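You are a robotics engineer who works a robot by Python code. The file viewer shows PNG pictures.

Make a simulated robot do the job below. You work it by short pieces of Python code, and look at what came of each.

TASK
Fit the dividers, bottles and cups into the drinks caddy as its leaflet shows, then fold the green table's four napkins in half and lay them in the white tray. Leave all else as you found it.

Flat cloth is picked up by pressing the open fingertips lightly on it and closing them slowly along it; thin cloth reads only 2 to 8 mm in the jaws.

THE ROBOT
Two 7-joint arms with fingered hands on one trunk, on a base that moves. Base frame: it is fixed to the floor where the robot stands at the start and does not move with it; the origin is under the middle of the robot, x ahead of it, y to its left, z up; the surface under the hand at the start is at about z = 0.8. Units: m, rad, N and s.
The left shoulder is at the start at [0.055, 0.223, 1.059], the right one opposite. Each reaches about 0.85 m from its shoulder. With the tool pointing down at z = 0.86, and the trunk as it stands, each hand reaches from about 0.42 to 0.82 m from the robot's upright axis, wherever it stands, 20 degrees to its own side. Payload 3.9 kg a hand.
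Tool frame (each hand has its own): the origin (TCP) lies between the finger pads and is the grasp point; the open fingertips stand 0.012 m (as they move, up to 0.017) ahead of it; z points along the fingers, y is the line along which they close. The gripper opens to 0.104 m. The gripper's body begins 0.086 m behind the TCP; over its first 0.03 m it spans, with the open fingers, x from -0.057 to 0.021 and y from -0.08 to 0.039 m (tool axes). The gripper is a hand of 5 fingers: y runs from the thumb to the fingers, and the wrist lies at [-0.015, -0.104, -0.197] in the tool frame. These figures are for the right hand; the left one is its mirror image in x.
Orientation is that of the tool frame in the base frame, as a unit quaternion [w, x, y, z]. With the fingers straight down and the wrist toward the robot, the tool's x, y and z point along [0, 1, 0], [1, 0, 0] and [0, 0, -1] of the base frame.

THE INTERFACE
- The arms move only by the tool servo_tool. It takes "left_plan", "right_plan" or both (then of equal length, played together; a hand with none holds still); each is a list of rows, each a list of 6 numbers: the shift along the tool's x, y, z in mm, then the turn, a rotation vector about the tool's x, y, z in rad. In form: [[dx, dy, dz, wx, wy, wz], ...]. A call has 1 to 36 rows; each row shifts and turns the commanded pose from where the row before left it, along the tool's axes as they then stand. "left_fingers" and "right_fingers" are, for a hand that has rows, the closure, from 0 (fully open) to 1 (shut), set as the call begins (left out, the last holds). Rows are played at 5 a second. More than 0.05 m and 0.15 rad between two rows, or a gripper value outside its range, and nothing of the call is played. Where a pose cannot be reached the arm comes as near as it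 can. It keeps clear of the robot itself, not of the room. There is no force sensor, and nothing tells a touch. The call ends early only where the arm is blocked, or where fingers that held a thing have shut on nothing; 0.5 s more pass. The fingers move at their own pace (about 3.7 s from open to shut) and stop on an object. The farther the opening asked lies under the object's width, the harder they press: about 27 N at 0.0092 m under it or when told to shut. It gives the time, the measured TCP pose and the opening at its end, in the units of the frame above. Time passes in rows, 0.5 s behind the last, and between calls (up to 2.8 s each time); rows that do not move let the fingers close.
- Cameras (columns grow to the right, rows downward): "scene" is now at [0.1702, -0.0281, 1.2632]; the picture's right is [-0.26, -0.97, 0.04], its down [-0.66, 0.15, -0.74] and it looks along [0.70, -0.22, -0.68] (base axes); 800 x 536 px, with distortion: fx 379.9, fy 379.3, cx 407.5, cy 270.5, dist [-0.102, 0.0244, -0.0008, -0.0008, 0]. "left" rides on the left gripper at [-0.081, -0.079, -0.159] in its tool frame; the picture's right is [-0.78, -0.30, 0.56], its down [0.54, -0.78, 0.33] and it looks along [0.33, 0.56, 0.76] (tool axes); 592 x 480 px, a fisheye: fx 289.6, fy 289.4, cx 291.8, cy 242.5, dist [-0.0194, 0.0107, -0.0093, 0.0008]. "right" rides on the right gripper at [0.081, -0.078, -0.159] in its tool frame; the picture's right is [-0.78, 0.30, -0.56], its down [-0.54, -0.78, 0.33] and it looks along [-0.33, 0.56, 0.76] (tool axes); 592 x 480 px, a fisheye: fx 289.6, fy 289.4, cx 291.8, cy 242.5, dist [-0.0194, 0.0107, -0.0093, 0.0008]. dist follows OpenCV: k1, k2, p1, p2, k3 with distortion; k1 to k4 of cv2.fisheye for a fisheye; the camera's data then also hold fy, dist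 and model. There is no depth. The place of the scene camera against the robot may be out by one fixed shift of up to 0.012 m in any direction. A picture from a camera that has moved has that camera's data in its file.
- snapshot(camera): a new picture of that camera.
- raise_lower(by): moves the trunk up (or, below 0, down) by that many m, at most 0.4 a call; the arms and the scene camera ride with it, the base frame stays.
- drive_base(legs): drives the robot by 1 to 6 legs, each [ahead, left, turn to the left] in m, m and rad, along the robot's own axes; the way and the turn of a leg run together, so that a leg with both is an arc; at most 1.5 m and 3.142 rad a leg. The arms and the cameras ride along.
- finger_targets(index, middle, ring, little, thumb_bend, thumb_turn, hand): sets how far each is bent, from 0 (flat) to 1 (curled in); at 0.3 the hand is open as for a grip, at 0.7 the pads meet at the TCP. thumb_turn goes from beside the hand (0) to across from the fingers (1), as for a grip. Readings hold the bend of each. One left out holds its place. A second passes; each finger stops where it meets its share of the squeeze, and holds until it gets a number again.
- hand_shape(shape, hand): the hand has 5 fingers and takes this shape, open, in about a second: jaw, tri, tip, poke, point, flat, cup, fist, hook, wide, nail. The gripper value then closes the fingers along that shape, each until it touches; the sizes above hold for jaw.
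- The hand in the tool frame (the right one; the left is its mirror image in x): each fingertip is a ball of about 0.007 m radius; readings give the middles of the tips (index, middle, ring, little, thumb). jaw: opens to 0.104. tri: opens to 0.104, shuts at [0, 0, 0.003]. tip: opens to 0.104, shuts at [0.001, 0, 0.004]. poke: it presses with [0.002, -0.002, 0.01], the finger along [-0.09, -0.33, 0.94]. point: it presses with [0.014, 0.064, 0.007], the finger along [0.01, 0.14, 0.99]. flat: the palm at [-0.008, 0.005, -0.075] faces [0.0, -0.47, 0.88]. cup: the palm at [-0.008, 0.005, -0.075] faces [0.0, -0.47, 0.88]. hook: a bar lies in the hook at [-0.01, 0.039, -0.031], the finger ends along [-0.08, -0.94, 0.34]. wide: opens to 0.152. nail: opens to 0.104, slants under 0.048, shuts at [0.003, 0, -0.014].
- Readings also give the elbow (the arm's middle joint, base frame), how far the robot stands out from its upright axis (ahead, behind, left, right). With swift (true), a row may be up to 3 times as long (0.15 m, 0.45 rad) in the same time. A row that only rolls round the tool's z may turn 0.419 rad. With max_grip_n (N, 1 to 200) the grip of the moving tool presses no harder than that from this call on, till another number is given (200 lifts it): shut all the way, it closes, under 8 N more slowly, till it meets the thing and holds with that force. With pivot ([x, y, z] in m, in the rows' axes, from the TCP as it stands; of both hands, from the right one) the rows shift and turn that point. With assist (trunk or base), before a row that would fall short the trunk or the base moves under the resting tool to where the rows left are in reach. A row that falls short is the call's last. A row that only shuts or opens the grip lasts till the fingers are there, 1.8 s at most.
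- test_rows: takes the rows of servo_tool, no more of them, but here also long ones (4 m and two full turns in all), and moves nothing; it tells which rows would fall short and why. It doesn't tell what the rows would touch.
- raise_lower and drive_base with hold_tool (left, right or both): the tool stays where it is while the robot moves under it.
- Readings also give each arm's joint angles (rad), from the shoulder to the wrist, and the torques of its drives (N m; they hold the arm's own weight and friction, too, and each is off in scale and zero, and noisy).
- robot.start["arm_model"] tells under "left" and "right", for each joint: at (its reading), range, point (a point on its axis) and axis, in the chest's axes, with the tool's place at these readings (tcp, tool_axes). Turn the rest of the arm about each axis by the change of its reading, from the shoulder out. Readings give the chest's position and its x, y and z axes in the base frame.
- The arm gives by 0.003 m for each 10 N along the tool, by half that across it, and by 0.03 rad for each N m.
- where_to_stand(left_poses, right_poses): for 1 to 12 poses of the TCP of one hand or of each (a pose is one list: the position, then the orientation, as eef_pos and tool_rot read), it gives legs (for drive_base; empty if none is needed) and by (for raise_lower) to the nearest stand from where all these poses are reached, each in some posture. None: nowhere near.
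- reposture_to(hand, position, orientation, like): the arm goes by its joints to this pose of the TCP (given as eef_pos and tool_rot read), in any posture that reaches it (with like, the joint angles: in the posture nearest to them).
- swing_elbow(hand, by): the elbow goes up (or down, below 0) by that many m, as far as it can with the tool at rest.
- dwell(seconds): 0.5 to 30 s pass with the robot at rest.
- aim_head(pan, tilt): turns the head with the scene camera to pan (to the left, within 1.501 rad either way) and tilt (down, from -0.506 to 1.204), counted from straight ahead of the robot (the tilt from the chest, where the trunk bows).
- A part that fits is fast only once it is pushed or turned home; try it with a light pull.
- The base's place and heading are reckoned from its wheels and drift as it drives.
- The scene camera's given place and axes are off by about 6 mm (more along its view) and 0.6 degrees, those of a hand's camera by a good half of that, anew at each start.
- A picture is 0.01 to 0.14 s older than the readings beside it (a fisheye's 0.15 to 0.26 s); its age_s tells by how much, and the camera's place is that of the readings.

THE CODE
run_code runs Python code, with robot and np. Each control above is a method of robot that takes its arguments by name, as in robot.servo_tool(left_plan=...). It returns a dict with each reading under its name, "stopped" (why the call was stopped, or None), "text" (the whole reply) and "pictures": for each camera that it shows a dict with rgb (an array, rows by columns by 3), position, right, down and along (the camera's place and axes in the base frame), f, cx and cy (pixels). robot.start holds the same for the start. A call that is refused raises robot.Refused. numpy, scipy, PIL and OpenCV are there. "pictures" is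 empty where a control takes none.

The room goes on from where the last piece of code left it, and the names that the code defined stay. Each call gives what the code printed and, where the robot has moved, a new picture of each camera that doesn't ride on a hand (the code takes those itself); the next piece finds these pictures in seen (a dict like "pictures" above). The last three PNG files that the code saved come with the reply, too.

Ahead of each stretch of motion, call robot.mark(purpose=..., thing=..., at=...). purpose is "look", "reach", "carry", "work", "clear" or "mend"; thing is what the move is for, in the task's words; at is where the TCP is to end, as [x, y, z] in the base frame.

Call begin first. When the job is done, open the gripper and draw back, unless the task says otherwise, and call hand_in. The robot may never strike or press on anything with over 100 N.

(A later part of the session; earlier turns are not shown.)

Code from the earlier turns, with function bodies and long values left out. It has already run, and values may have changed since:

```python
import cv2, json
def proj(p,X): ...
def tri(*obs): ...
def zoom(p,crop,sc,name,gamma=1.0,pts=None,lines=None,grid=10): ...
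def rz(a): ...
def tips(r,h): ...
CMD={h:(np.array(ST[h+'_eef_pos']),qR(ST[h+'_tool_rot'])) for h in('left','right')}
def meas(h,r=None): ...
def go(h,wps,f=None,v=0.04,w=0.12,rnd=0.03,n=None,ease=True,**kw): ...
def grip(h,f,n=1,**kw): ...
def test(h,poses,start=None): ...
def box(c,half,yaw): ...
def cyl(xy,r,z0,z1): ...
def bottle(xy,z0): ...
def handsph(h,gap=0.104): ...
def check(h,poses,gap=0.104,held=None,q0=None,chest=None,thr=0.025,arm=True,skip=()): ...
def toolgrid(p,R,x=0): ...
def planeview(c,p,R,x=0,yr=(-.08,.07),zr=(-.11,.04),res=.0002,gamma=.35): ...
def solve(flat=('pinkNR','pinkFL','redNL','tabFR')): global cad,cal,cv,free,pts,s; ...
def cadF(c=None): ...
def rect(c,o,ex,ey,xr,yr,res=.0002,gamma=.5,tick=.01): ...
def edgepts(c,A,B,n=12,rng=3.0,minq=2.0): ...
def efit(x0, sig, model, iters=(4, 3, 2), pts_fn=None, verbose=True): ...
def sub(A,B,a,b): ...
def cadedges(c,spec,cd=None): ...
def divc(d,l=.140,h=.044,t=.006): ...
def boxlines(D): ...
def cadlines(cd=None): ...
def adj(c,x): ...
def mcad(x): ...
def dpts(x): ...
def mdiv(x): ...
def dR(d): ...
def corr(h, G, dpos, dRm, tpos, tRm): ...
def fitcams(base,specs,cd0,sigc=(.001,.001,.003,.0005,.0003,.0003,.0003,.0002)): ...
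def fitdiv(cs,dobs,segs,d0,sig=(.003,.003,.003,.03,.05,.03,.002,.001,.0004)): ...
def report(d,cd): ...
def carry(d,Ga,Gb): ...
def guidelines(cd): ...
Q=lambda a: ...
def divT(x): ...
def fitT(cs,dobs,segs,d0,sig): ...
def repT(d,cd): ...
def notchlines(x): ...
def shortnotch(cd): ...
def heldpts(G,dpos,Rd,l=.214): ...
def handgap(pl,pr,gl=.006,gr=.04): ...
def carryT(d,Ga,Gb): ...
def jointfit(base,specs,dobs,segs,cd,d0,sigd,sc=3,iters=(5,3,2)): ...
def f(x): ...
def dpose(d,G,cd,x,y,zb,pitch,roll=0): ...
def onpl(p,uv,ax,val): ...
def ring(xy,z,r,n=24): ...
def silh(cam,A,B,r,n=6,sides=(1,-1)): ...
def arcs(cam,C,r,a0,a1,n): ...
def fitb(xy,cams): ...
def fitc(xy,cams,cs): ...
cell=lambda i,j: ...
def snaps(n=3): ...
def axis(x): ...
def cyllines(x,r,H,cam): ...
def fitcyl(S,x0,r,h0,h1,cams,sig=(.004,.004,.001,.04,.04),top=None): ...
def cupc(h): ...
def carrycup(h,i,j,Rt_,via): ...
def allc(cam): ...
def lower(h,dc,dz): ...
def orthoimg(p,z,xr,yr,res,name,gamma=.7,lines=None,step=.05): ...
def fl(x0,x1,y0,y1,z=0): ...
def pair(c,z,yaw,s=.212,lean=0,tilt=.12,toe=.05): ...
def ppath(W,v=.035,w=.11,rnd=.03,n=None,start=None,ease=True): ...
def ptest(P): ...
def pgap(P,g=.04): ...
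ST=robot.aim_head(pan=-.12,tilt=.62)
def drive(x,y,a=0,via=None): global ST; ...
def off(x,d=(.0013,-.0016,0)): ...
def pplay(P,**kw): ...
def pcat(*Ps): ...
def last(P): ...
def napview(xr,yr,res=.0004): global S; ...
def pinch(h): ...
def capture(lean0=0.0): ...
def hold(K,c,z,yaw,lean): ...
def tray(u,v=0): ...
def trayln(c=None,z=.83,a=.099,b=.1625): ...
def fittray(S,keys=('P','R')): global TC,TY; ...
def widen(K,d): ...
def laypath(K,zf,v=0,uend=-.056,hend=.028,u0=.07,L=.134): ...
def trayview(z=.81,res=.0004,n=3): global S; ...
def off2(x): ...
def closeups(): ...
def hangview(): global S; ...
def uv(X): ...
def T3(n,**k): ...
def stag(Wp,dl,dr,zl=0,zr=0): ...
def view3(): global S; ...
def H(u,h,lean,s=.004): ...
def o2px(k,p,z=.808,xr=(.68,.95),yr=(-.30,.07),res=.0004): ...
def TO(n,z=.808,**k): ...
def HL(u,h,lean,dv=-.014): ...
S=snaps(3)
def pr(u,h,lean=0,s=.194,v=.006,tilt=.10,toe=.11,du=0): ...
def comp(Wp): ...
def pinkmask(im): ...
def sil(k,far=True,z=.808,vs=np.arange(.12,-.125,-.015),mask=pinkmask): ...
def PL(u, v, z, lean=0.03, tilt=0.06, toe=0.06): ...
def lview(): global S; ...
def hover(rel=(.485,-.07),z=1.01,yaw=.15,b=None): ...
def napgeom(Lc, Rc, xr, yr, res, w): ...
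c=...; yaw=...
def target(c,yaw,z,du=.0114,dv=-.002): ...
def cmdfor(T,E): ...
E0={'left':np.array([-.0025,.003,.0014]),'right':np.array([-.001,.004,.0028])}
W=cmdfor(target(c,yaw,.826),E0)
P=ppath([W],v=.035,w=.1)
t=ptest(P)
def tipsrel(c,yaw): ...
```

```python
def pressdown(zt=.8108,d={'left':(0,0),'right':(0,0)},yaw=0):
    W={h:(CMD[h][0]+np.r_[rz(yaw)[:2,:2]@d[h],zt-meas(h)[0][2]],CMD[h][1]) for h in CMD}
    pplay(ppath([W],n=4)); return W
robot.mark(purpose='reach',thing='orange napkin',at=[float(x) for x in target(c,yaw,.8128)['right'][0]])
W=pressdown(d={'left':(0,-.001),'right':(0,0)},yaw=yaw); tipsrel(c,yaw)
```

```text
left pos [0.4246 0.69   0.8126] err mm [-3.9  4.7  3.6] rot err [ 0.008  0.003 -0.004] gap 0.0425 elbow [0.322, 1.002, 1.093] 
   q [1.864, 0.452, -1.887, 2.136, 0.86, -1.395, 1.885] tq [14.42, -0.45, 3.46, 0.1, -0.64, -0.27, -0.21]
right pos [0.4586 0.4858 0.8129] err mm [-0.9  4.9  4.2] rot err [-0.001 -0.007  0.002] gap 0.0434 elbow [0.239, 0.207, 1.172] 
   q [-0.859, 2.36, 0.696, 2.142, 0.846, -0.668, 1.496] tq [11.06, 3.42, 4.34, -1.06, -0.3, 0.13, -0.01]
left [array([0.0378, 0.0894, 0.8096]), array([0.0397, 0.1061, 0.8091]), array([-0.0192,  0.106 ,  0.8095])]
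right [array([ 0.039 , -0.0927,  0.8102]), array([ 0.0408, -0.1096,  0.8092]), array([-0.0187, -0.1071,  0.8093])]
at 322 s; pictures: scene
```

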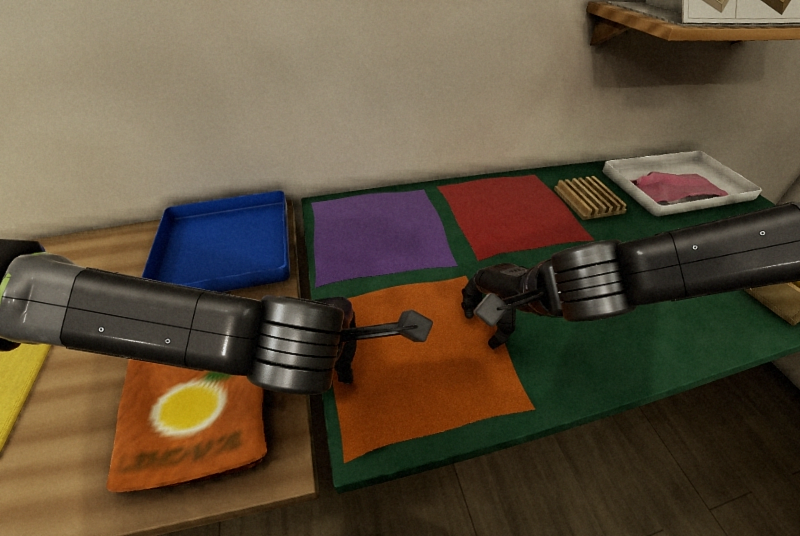

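```python
robot.mark(purpose='reach',thing='orange napkin',at=[float(x) for x in meas('right')[0]])
pplay({h:[CMD[h]]*3 for h in CMD},lf=1.0,rf=1.0,max_grip_n=7)
```

```text
left pos [0.4249 0.6896 0.8119] err mm [-3.6  4.3  2.9] rot err [ 0.009  0.007 -0.004] gap 0.0003 elbow [0.322, 1.001, 1.092] 
   q [1.864, 0.449, -1.885, 2.135, 0.864, -1.396, 1.883] tq [16.1, -0.2, 4.68, 0.41, -0.93, -0.35, -0.11]
right pos [0.4594 0.4855 0.8121] err mm [-0.1  4.6  3.4] rot err [-0.001 -0.007  0.002] gap 0.0003 elbow [0.239, 0.207, 1.172] 
   q [-0.859, 2.36, 0.696, 2.14, 0.846, -0.667, 1.496] tq [12.64, 2.54, 5.46, -0.86, -0.57, 0.04, 0.08]
STOPPED stopped in row 3 (right hand): the held thing left the tool; the commanded pose is now the measured one
Traceback (most recent call last):
  File "code236", line 3, in <module>
    pplay({h:[CMD[h]]*3 for h in CMD},lf=1.0,rf=1.0,max_grip_n=7)
    ~~~~~^^^^^^^^^^^^^^^^^^^^^^^^^^^^^^^^^^^^^^^^^^^^^^^^^^^^^^^^
  File "code120", line 3, in pplay
    def pplay(P,**kw): return play(L=P['left'],R=P['right'],**kw)
                              ~~~~^^^^^^^^^^^^^^^^^^^^^^^^^^^^^^^
  File "code12", line 62, in play
    raise RuntimeError(ST['stopped'])
RuntimeError: stopped in row 3 (right hand): the held thing left the tool; the commanded pose is now the measured one
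at 326 s; pictures: scene
```

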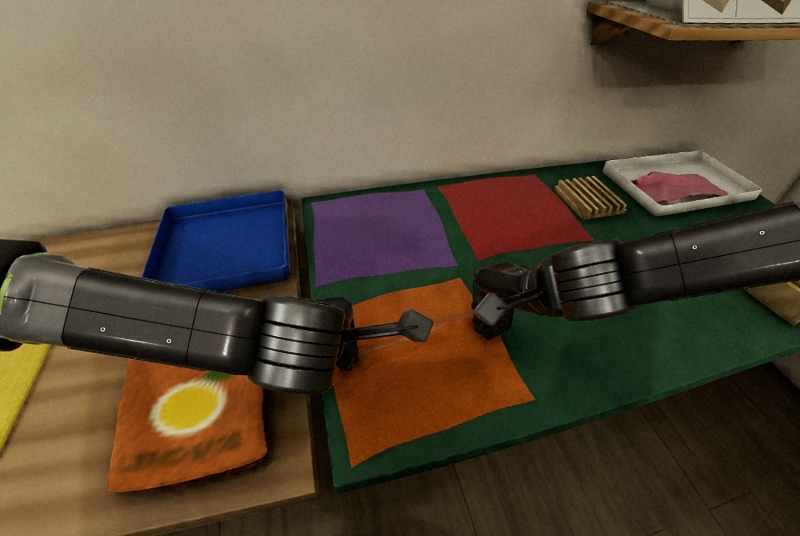

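```python
napview((.24,.62),(.40,.77),.0005); closeups(); tipsrel(c,yaw)
```

```text
left [array([0.0071, 0.0943, 0.8095]), array([0.0104, 0.1106, 0.8104]), array([-0.0005,  0.1022,  0.81  ])]
right [array([ 0.0095, -0.0971,  0.8098]), array([ 0.014 , -0.1135,  0.8085]), array([ 0.0001, -0.1064,  0.8096])]
at 326 s; pictures: o2.png, o1.png, a.png
```

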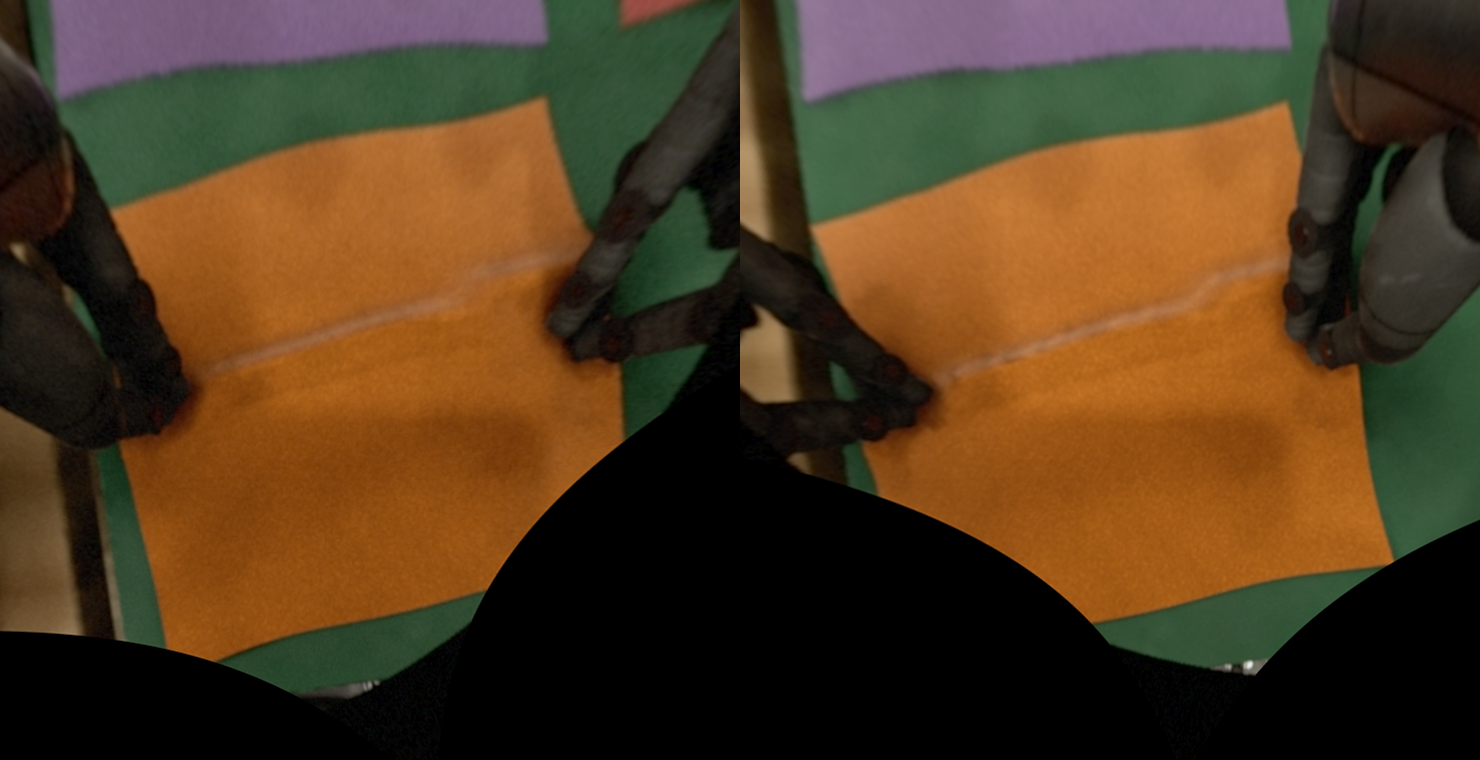

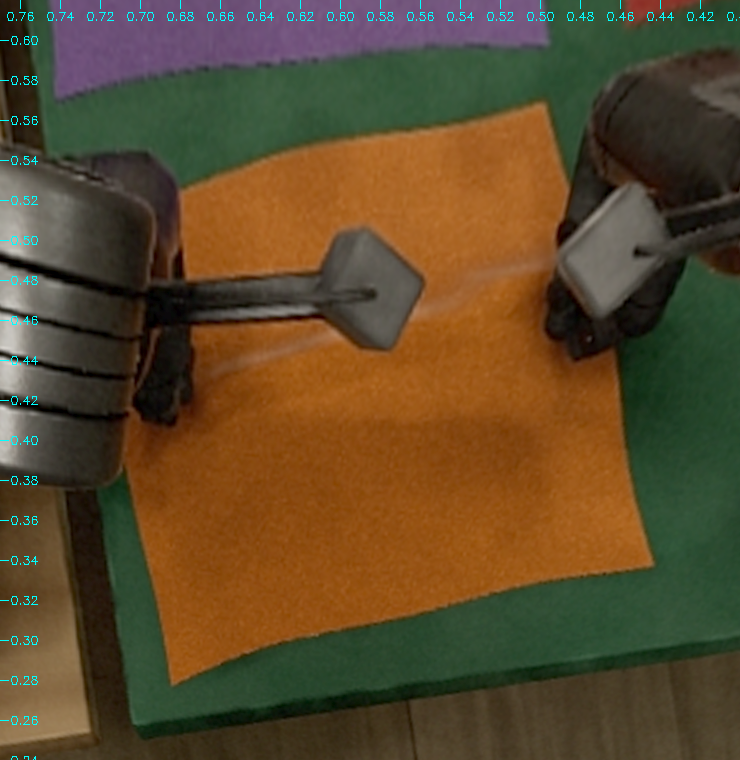

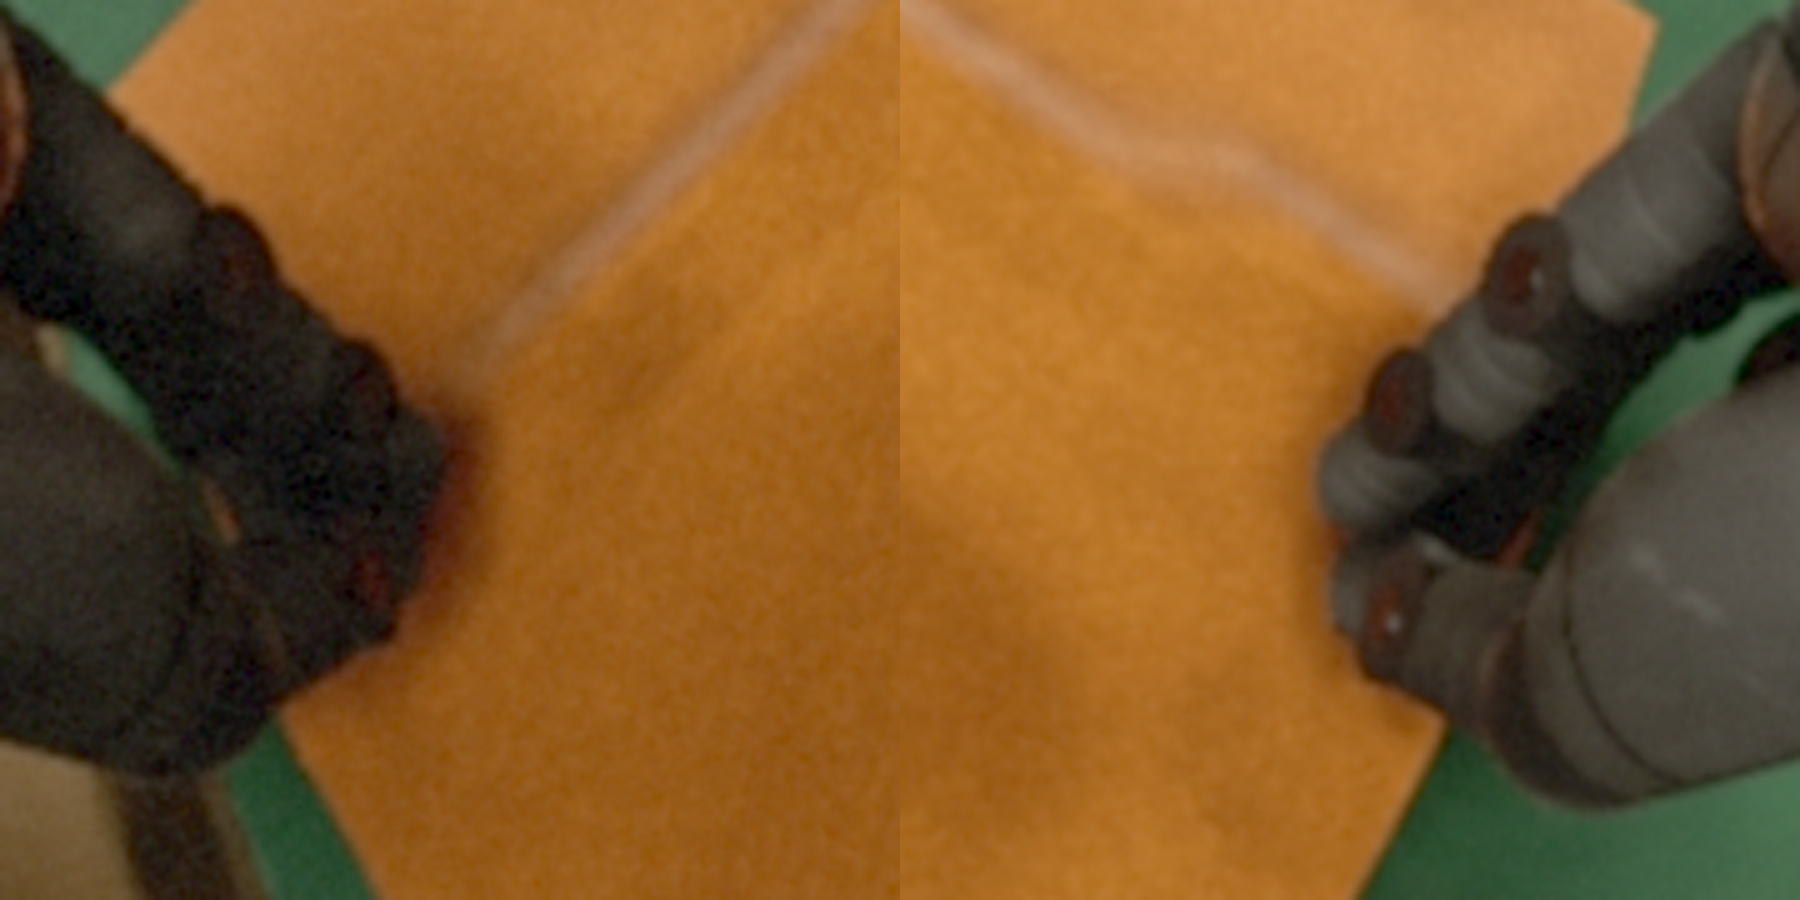

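```python
robot.mark(purpose='mend',thing='orange napkin',at=[float(x) for x in meas('right')[0]+[0,0,.02]])
pplay({h:[(CMD[h][0]+[0,0,z],CMD[h][1]) for z in(.003,.009,.015,.018)] for h in CMD},lf=1.0,rf=1.0,max_grip_n=7)
```

```text
left pos [0.4249 0.69   0.8305] err mm [0.  0.4 0.6] rot err [ 0.    -0.003  0.   ] gap 0.0 elbow [0.319, 1.004, 1.102] 
   q [1.894, 0.461, -1.854, 2.145, 0.909, -1.41, 1.861] tq [15.25, 0.0, 4.29, 0.02, -0.86, -0.21, -0.18]
right pos [0.4588 0.4856 0.8296] err mm [-0.6  0.1 -0.5] rot err [0. 0. 0.] gap 0.0006 elbow [0.232, 0.208, 1.185] 
   q [-0.798, 2.363, 0.686, 2.15, 0.922, -0.661, 1.457] tq [12.91, 2.82, 5.74, -1.45, -0.56, 0.16, 0.03]
at 327 s; pictures: scene
```

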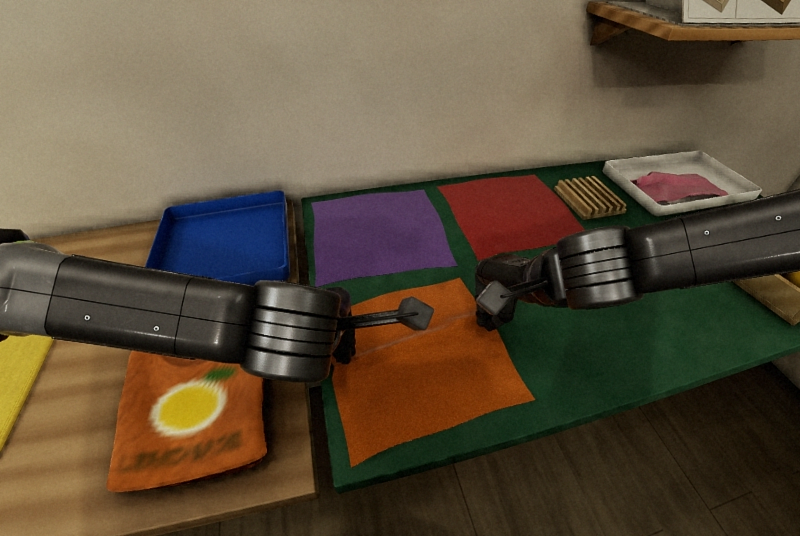

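```python
napview((.24,.62),(.40,.77),.0005); closeups(); tipsrel(c,yaw)
```

```text
left [array([0.0076, 0.0946, 0.8285]), array([0.0114, 0.1118, 0.827 ]), array([0.0013, 0.1034, 0.8276])]
right [array([ 0.0091, -0.0975,  0.8275]), array([ 0.0123, -0.114 ,  0.8279]), array([ 0.002 , -0.1066,  0.827 ])]
at 327 s; pictures: o2.png, o1.png, a.png
```

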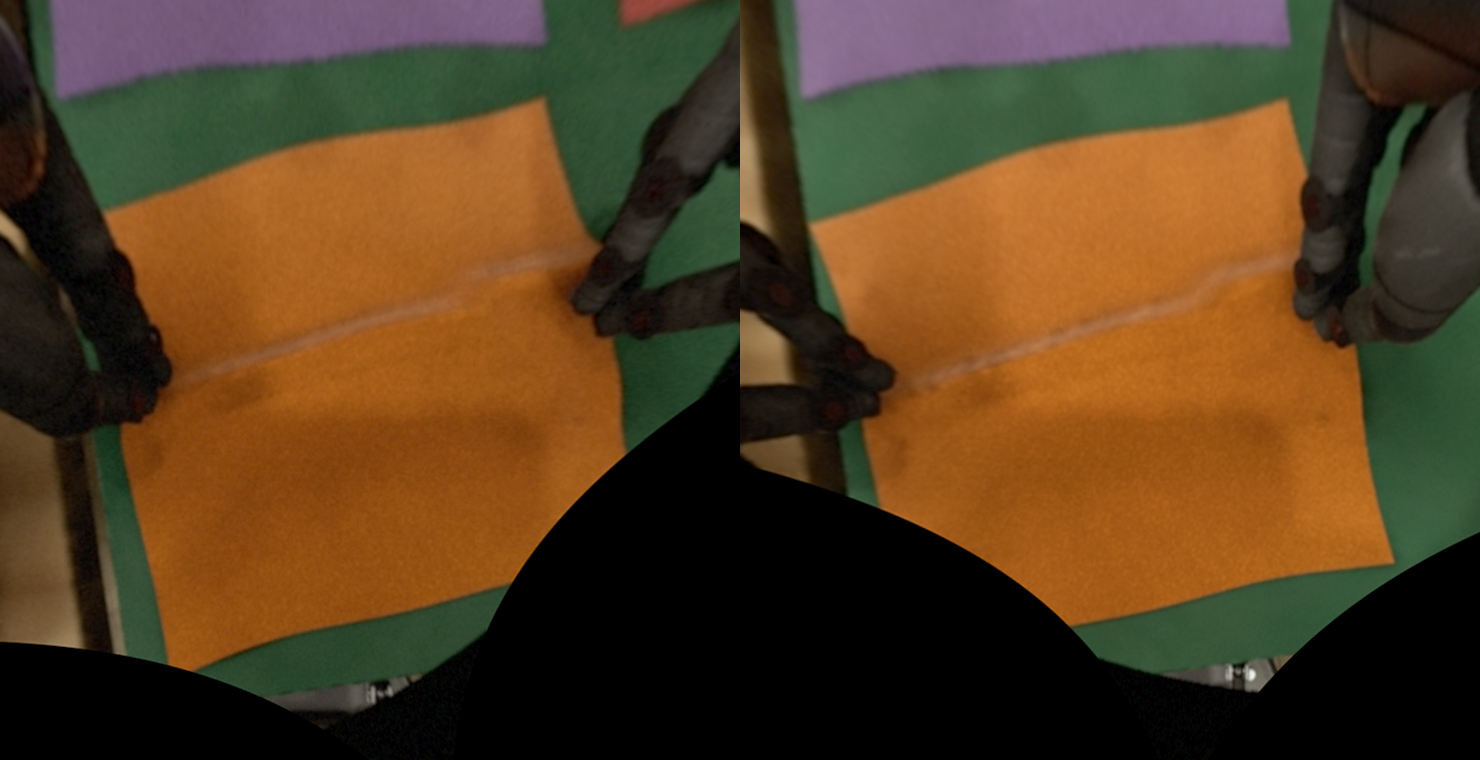

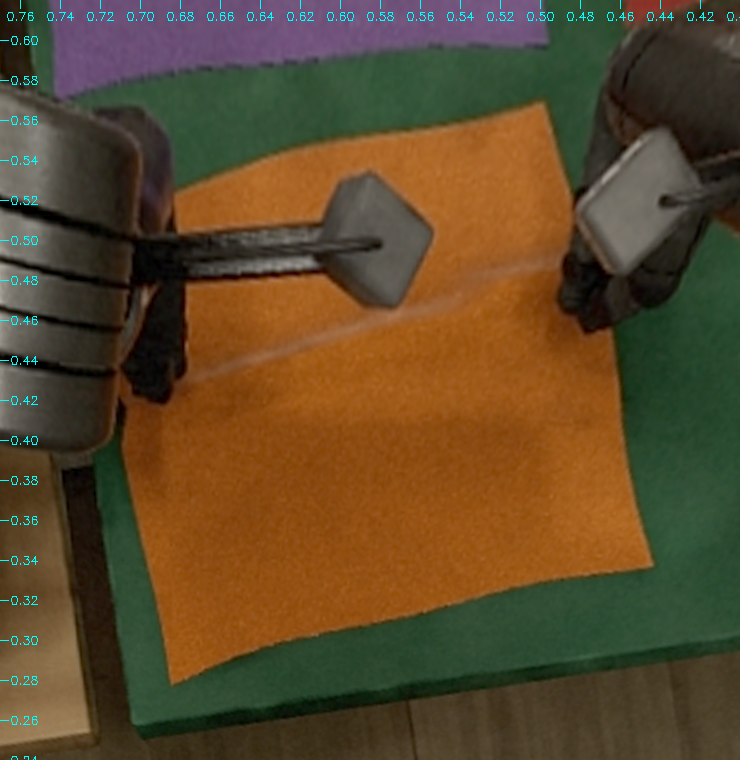

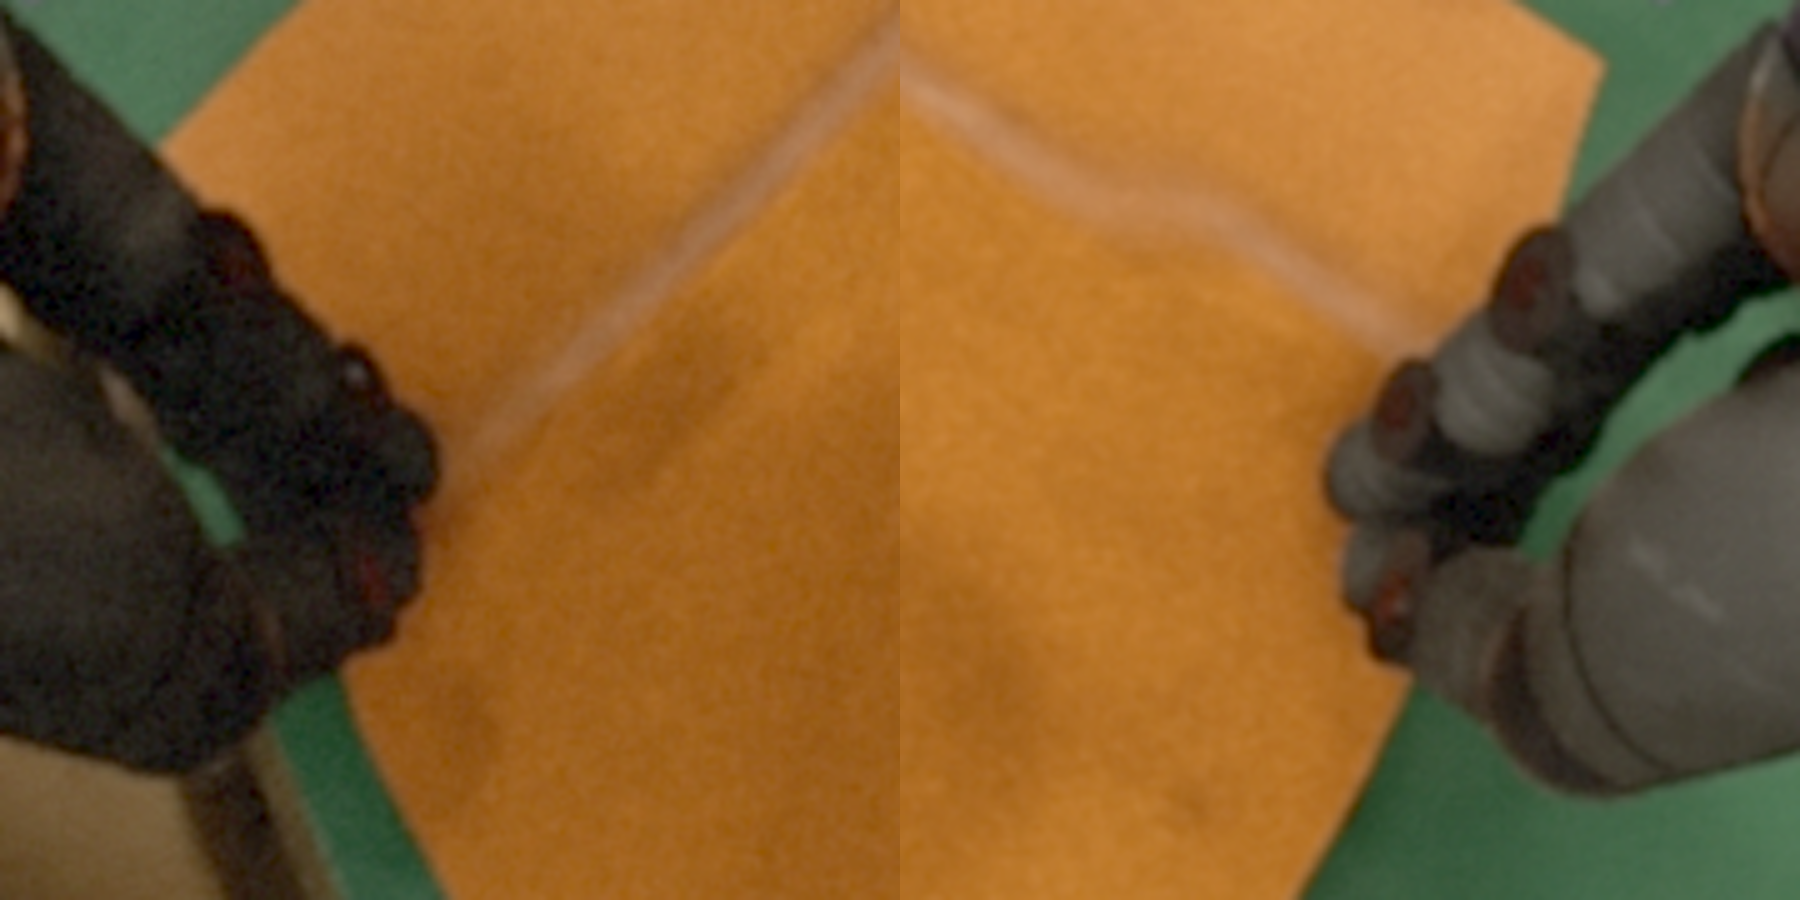

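```python
def rel(h,c,yaw):
    T=tips(ST,h); m=(T[0]+T[1])/4+T[4]/2; return rz(yaw)[:2,:2].T@(m[:2]-c)
def shiftW(W,du,dv,dz,yaw): return (W[0]+np.r_[rz(yaw)[:2,:2]@[du,dv],dz],W[1])
def tcprel(h): return rz(yaw)[:2,:2].T@(meas(h)[0][:2]-c)
print({h:tcprel(h) for h in CMD})
want={'left':-.002,'right':.015}
Wt={h:shiftW(CMD[h],want[h]-tcprel(h)[0]-.0,0,0,yaw) for h in CMD}
Wd={h:shiftW(Wt[h],0,0,.8113-meas(h)[0][2],yaw) for h in CMD}
Wu={h:shiftW(Wt[h],0,0,.006,yaw) for h in CMD}
P=pcat(ppath([Wu],n=7),ppath([Wd],n=6,start=Wu))
robot.mark(purpose='mend',thing='orange napkin',at=[float(x) for x in Wd['right'][0]])
pplay(P,lf=.63,rf=.59,max_grip_n=14); tipsrel(c,yaw)
```

```text
{'left': array([0.0106, 0.1024]), 'right': array([ 0.0118, -0.1048])}
left pos [0.4124 0.6881 0.8127] err mm [-0.1  0.5  2. ] rot err [ 0.    -0.003  0.   ] gap 0.0384 elbow [0.322, 0.999, 1.0919] 
   q [1.857, 0.443, -1.885, 2.169, 0.855, -1.421, 1.915] tq [14.09, 0.29, 3.27, 0.22, -0.56, -0.21, -0.22]
right pos [0.4616 0.4862 0.8128] err mm [-1.   0.2  1. ] rot err [-0. -0.  0.] gap 0.0433 elbow [0.241, 0.21, 1.173] 
   q [-0.866, 2.37, 0.695, 2.126, 0.852, -0.658, 1.494] tq [12.47, 3.01, 4.62, -1.11, -0.3, 0.16, -0.02]
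left [array([0.0226, 0.0903, 0.8101]), array([0.0248, 0.108 , 0.8081]), array([-0.0295,  0.1056,  0.8094])]
right [array([ 0.0414, -0.0924,  0.8103]), array([ 0.0435, -0.1106,  0.8095]), array([-0.0139, -0.1077,  0.8093])]
at 330 s; pictures: scene
```

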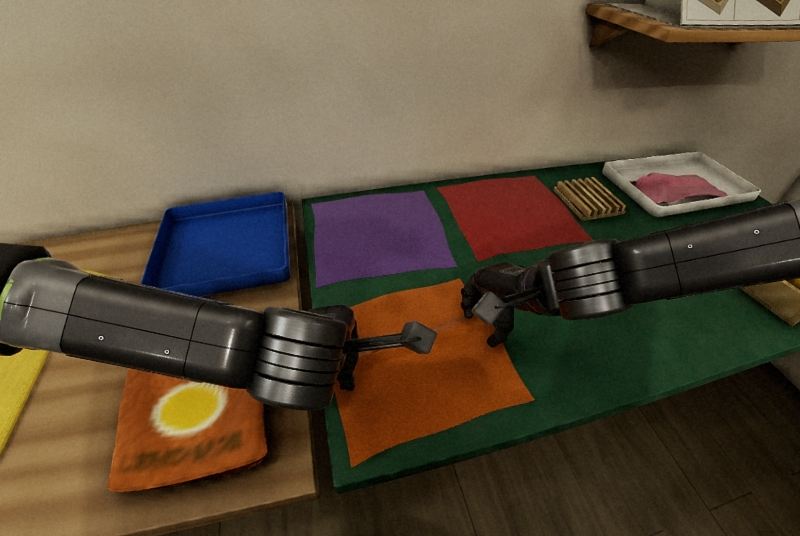

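```python
napview((.24,.62),(.40,.77),.0005); closeups()
```

```text
at 330 s; pictures: o2.png, o1.png, a.png
```

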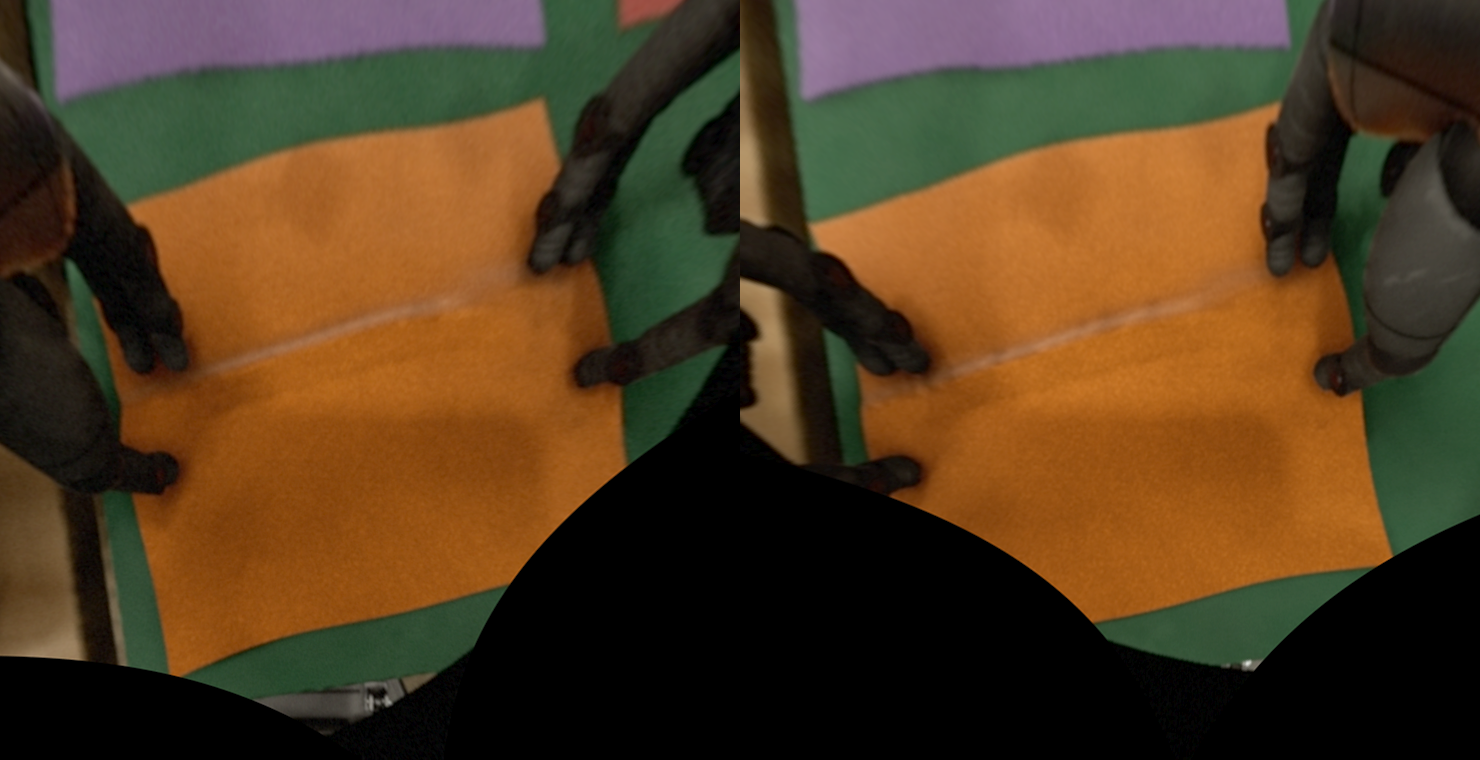

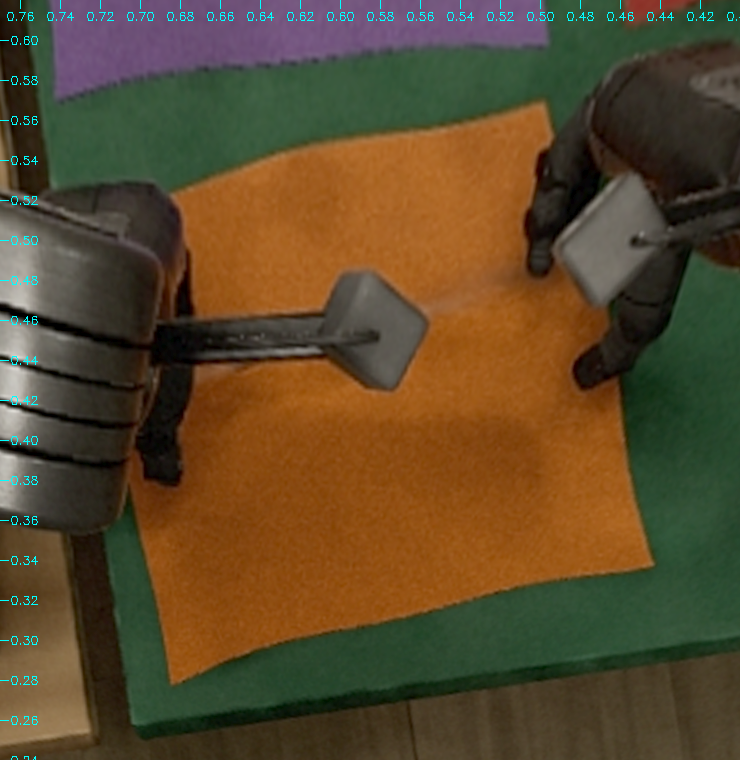

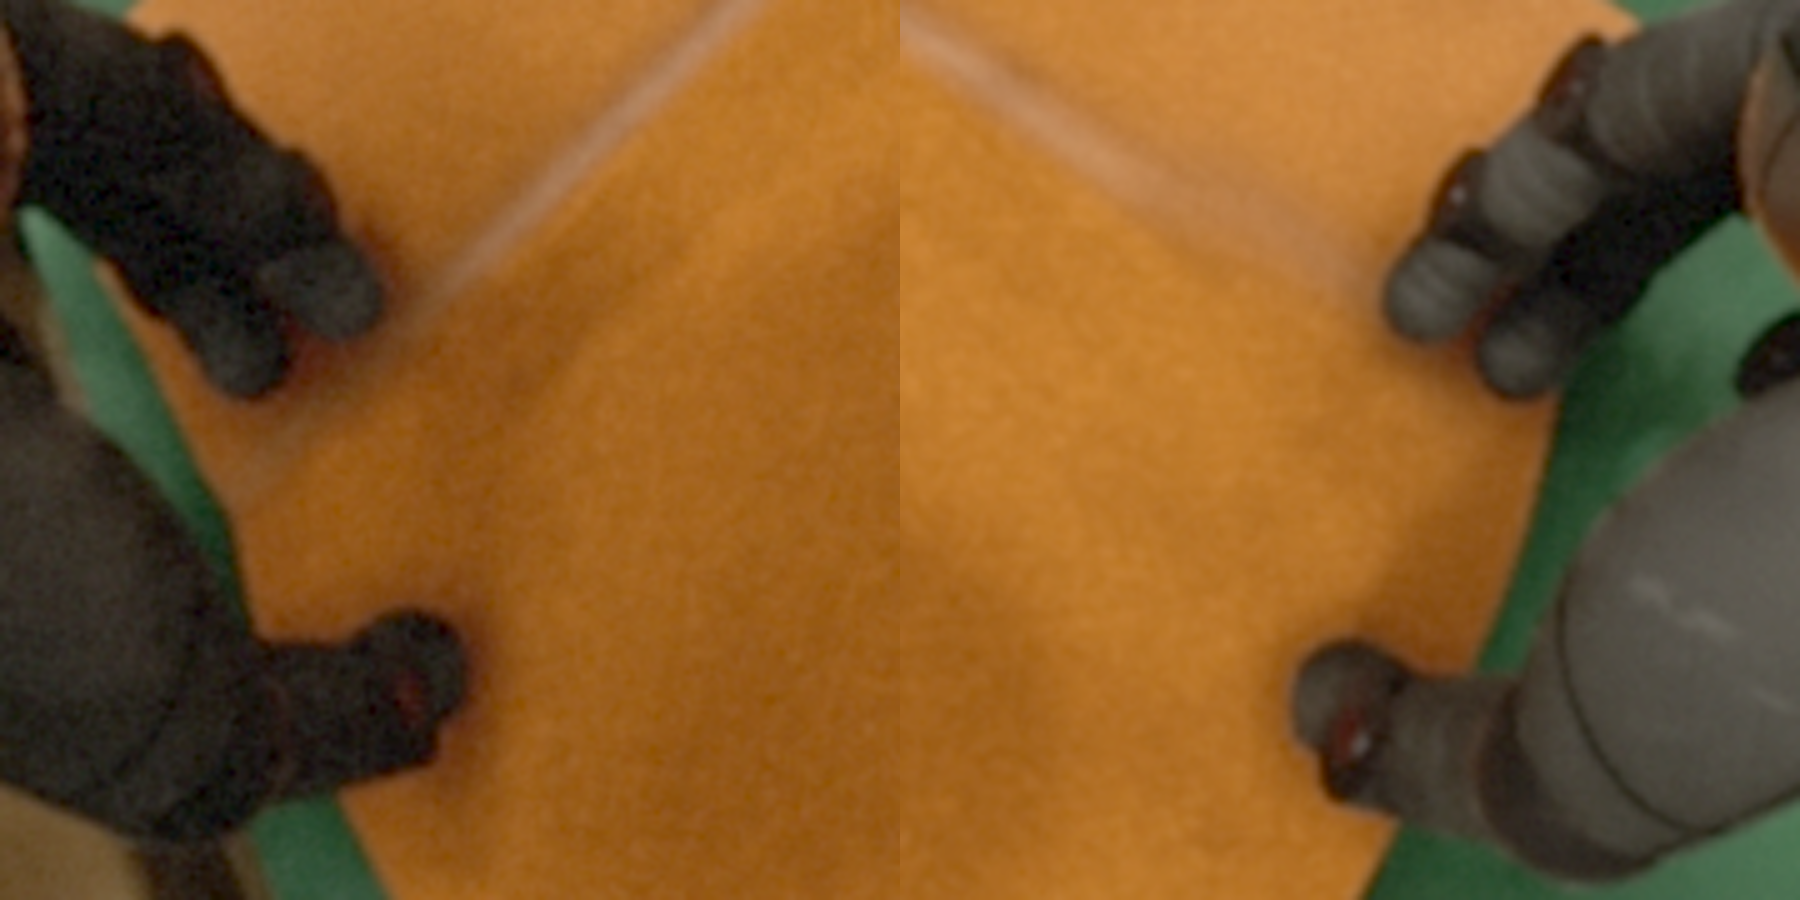

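```python
def sideprofile(side,us,c,yaw,mask):
    sg=1 if side=='L' else -1; vs=sg*np.arange(.16,.08,-.0002); out=[]
    F=rz(yaw)[:2,:2]
    for u in us:
        r=[]
        for k in 'LR':
            X=np.array([np.r_[c+F@[u,v],.803] for v in vs]); p=proj(S[k],X).astype(np.float32)
            col=cv2.remap(S[k]['rgb'].astype(np.float32),p[:,0][None],p[:,1][None],cv2.INTER_LINEAR)[0]; m=mask(col)
            i=np.where(m)[0]; cam=np.array(S[k]['position']); cv_=(F.T@(cam[:2]-c))[1]
            r.append((vs[i[0]] if len(i) else np.nan,cv_,cam[2]-.803))
        (v1,c1,h1),(v2,c2,h2)=r; s1=(v1-c1)/h1; s2=(v2-c2)/h2; h=(v1-v2)/(s1-s2)
        out.append((u,v1,v2,h))
    return np.array(out)
om=lambda col:(col[:,0]-col[:,1])>8
np.set_printoptions(linewidth=150)
print(sideprofile('L',np.arange(-.022,.02,.004),c,yaw,om).round(4))
print(sideprofile('R',np.arange(-.008,.04,.004),c,yaw,om).round(4))
zoom(S['R'],(20,110,130,200),12,'R.png',.7,grid=0); zoom(S['L'],(470,100,580,190),12,'L.png',.7,grid=0)
```

```text
[[-0.022   0.1036  0.1228  0.0325]
 [-0.018   0.1188  0.1596  0.0568]
 [-0.014   0.125   0.16    0.0512]
 [-0.01    0.1274  0.16    0.0487]
 [-0.006   0.1266  0.16    0.0495]
 [-0.002   0.126   0.16    0.0502]
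 [ 0.002   0.125   0.16    0.0512]
 [ 0.006   0.1242  0.16    0.052 ]
 [ 0.01    0.124   0.16    0.0522]
 [ 0.014   0.1246  0.16    0.0516]
 [ 0.018   0.125   0.16    0.0512]]
[[-0.008  -0.1086 -0.1318 -0.0672]
 [-0.004  -0.122  -0.1244 -0.0051]
 [ 0.     -0.1252 -0.1266 -0.003 ]
 [ 0.004  -0.1252 -0.1264 -0.0025]
 [ 0.008  -0.1252 -0.1266 -0.003 ]
 [ 0.012  -0.1252 -0.1266 -0.003 ]
 [ 0.016  -0.1252 -0.1262 -0.0021]
 [ 0.02   -0.1252 -0.1262 -0.0021]
 [ 0.024  -0.1248 -0.1258 -0.0021]
 [ 0.028  -0.1244 -0.1254 -0.0021]
 [ 0.032  -0.1238 -0.1248 -0.0021]
 [ 0.036  -0.1234 -0.1242 -0.0017]]
at 330 s; pictures: R.png, L.png
```

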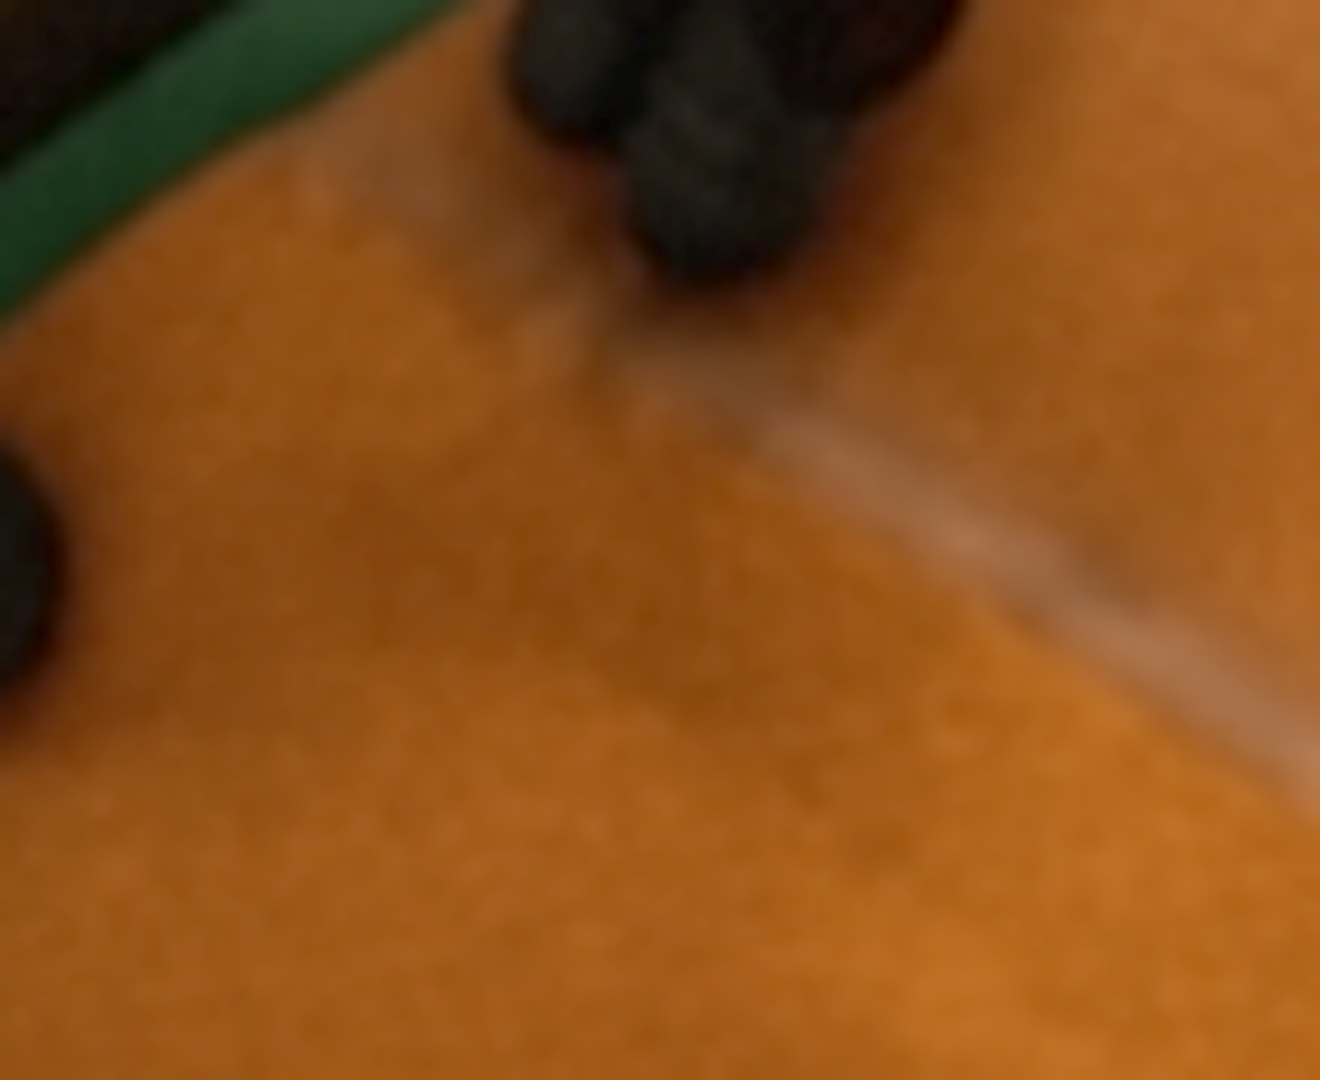

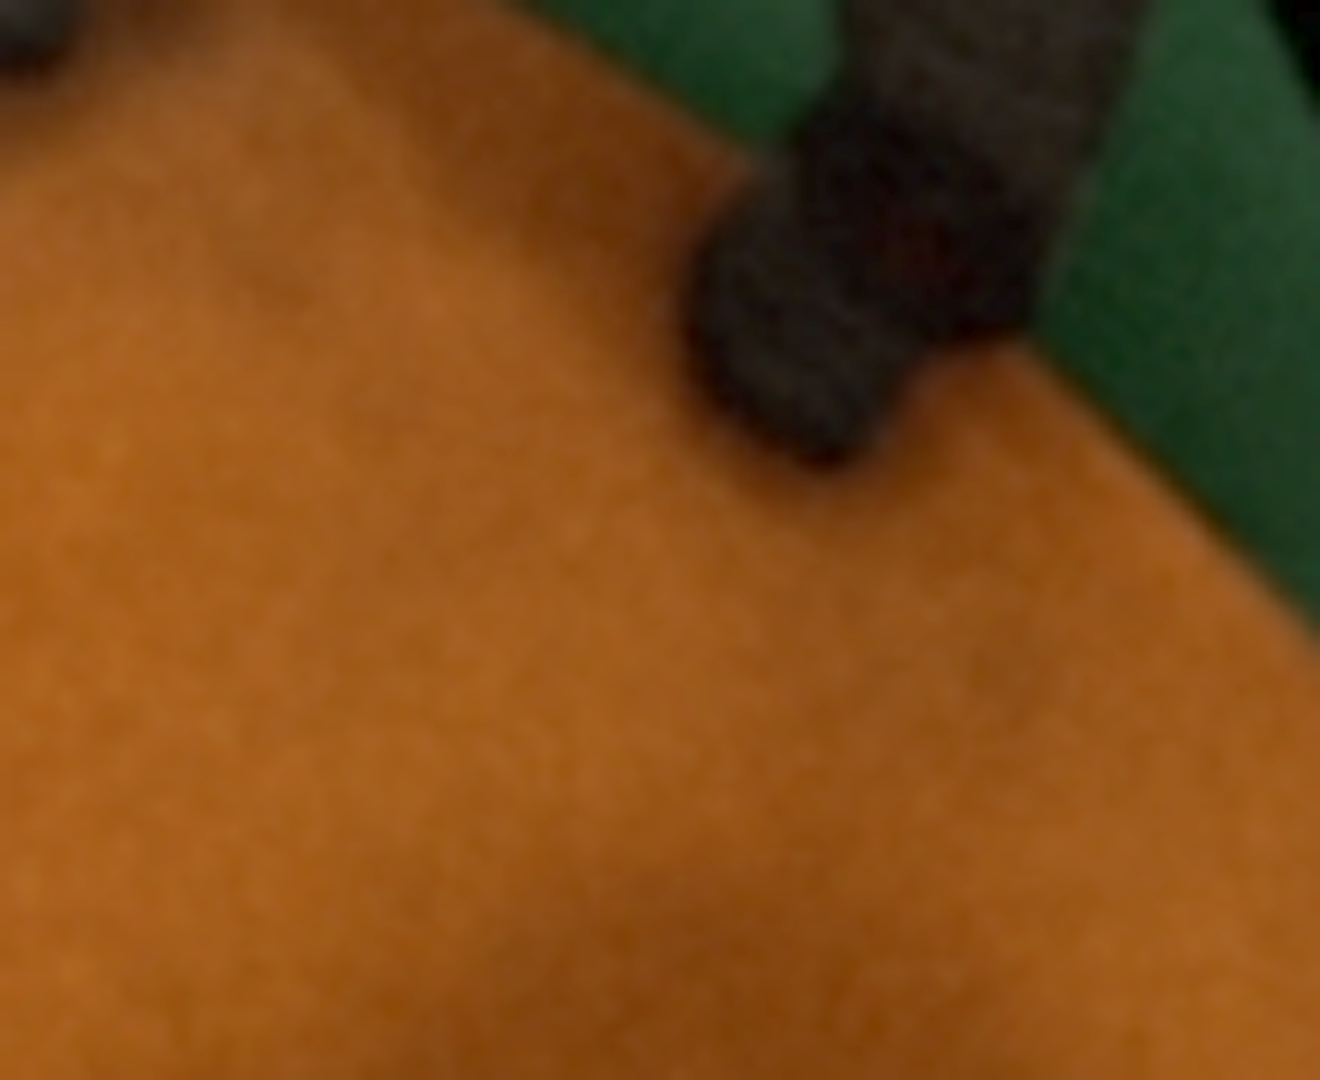

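```python
Wg={'left':shiftW(CMD['left'],-.008,0,0,yaw),'right':shiftW(CMD['right'],-.012,0,-.0005,yaw)}
robot.mark(purpose='mend',thing='orange napkin',at=[float(x) for x in Wg['right'][0]])
pplay(pcat(ppath([Wg],n=5,ease=False),{h:[Wg[h]] for h in Wg}),lf=.868,rf=.868,max_grip_n=14); tipsrel(c,yaw)
```

```text
left pos [0.405  0.6864 0.8115] err mm [0.4 0.  0.8] rot err [ 0.    -0.003  0.   ] gap 0.0108 elbow [0.324, 0.997, 1.091] 
   q [1.852, 0.435, -1.883, 2.19, 0.848, -1.443, 1.937] tq [14.72, -0.54, 3.84, 0.49, -0.74, -0.24, -0.17]
right pos [0.4504 0.4846 0.812 ] err mm [-0.3  0.5  0.7] rot err [ 0.002 -0.001 -0.001] gap 0.0123 elbow [0.236, 0.203, 1.171] 
   q [-0.862, 2.342, 0.695, 2.171, 0.819, -0.686, 1.517] tq [11.99, 3.45, 4.75, -0.78, -0.23, 0.19, -0.05]
STOPPED stopped in row 6 (right hand): the held thing left the tool; the commanded pose is now the measured one
Traceback (most recent call last):
  File "code244", line 4, in <module>
    pplay(pcat(ppath([Wg],n=5,ease=False),{h:[Wg[h]] for h in Wg}),lf=.868,rf=.868,max_grip_n=14); tipsrel(c,yaw)
    ~~~~~^^^^^^^^^^^^^^^^^^^^^^^^^^^^^^^^^^^^^^^^^^^^^^^^^^^^^^^^^^^^^^^^^^^^^^^^^^^^^^^^^^^^^^^^
  File "code120", line 3, in pplay
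    def pplay(P,**kw): return play(L=P['left'],R=P['right'],**kw)
                              ~~~~^^^^^^^^^^^^^^^^^^^^^^^^^^^^^^^
  File "code12", line 62, in play
    raise RuntimeError(ST['stopped'])
RuntimeError: stopped in row 6 (right hand): the held thing left the tool; the commanded pose is now the measured one
at 332 s; pictures: scene
```

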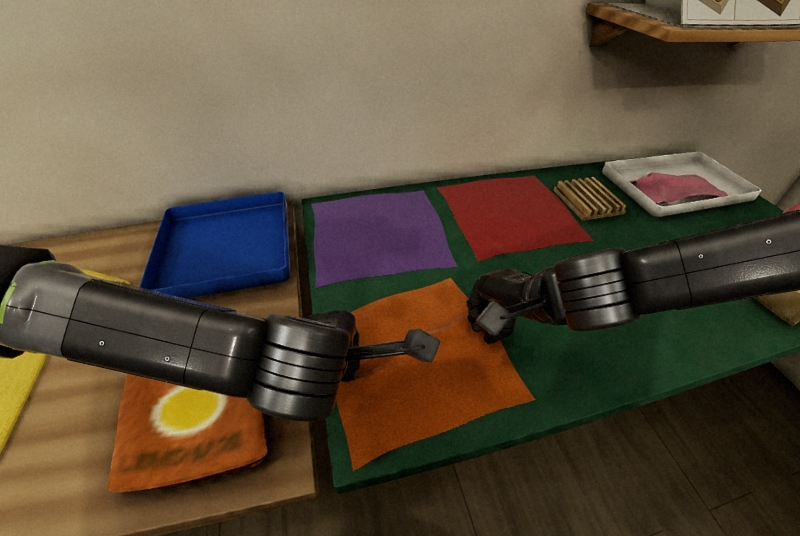

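```python
napview((.24,.62),(.40,.77),.0005); closeups()
```

```text
at 332 s; pictures: o2.png, o1.png, a.png
```

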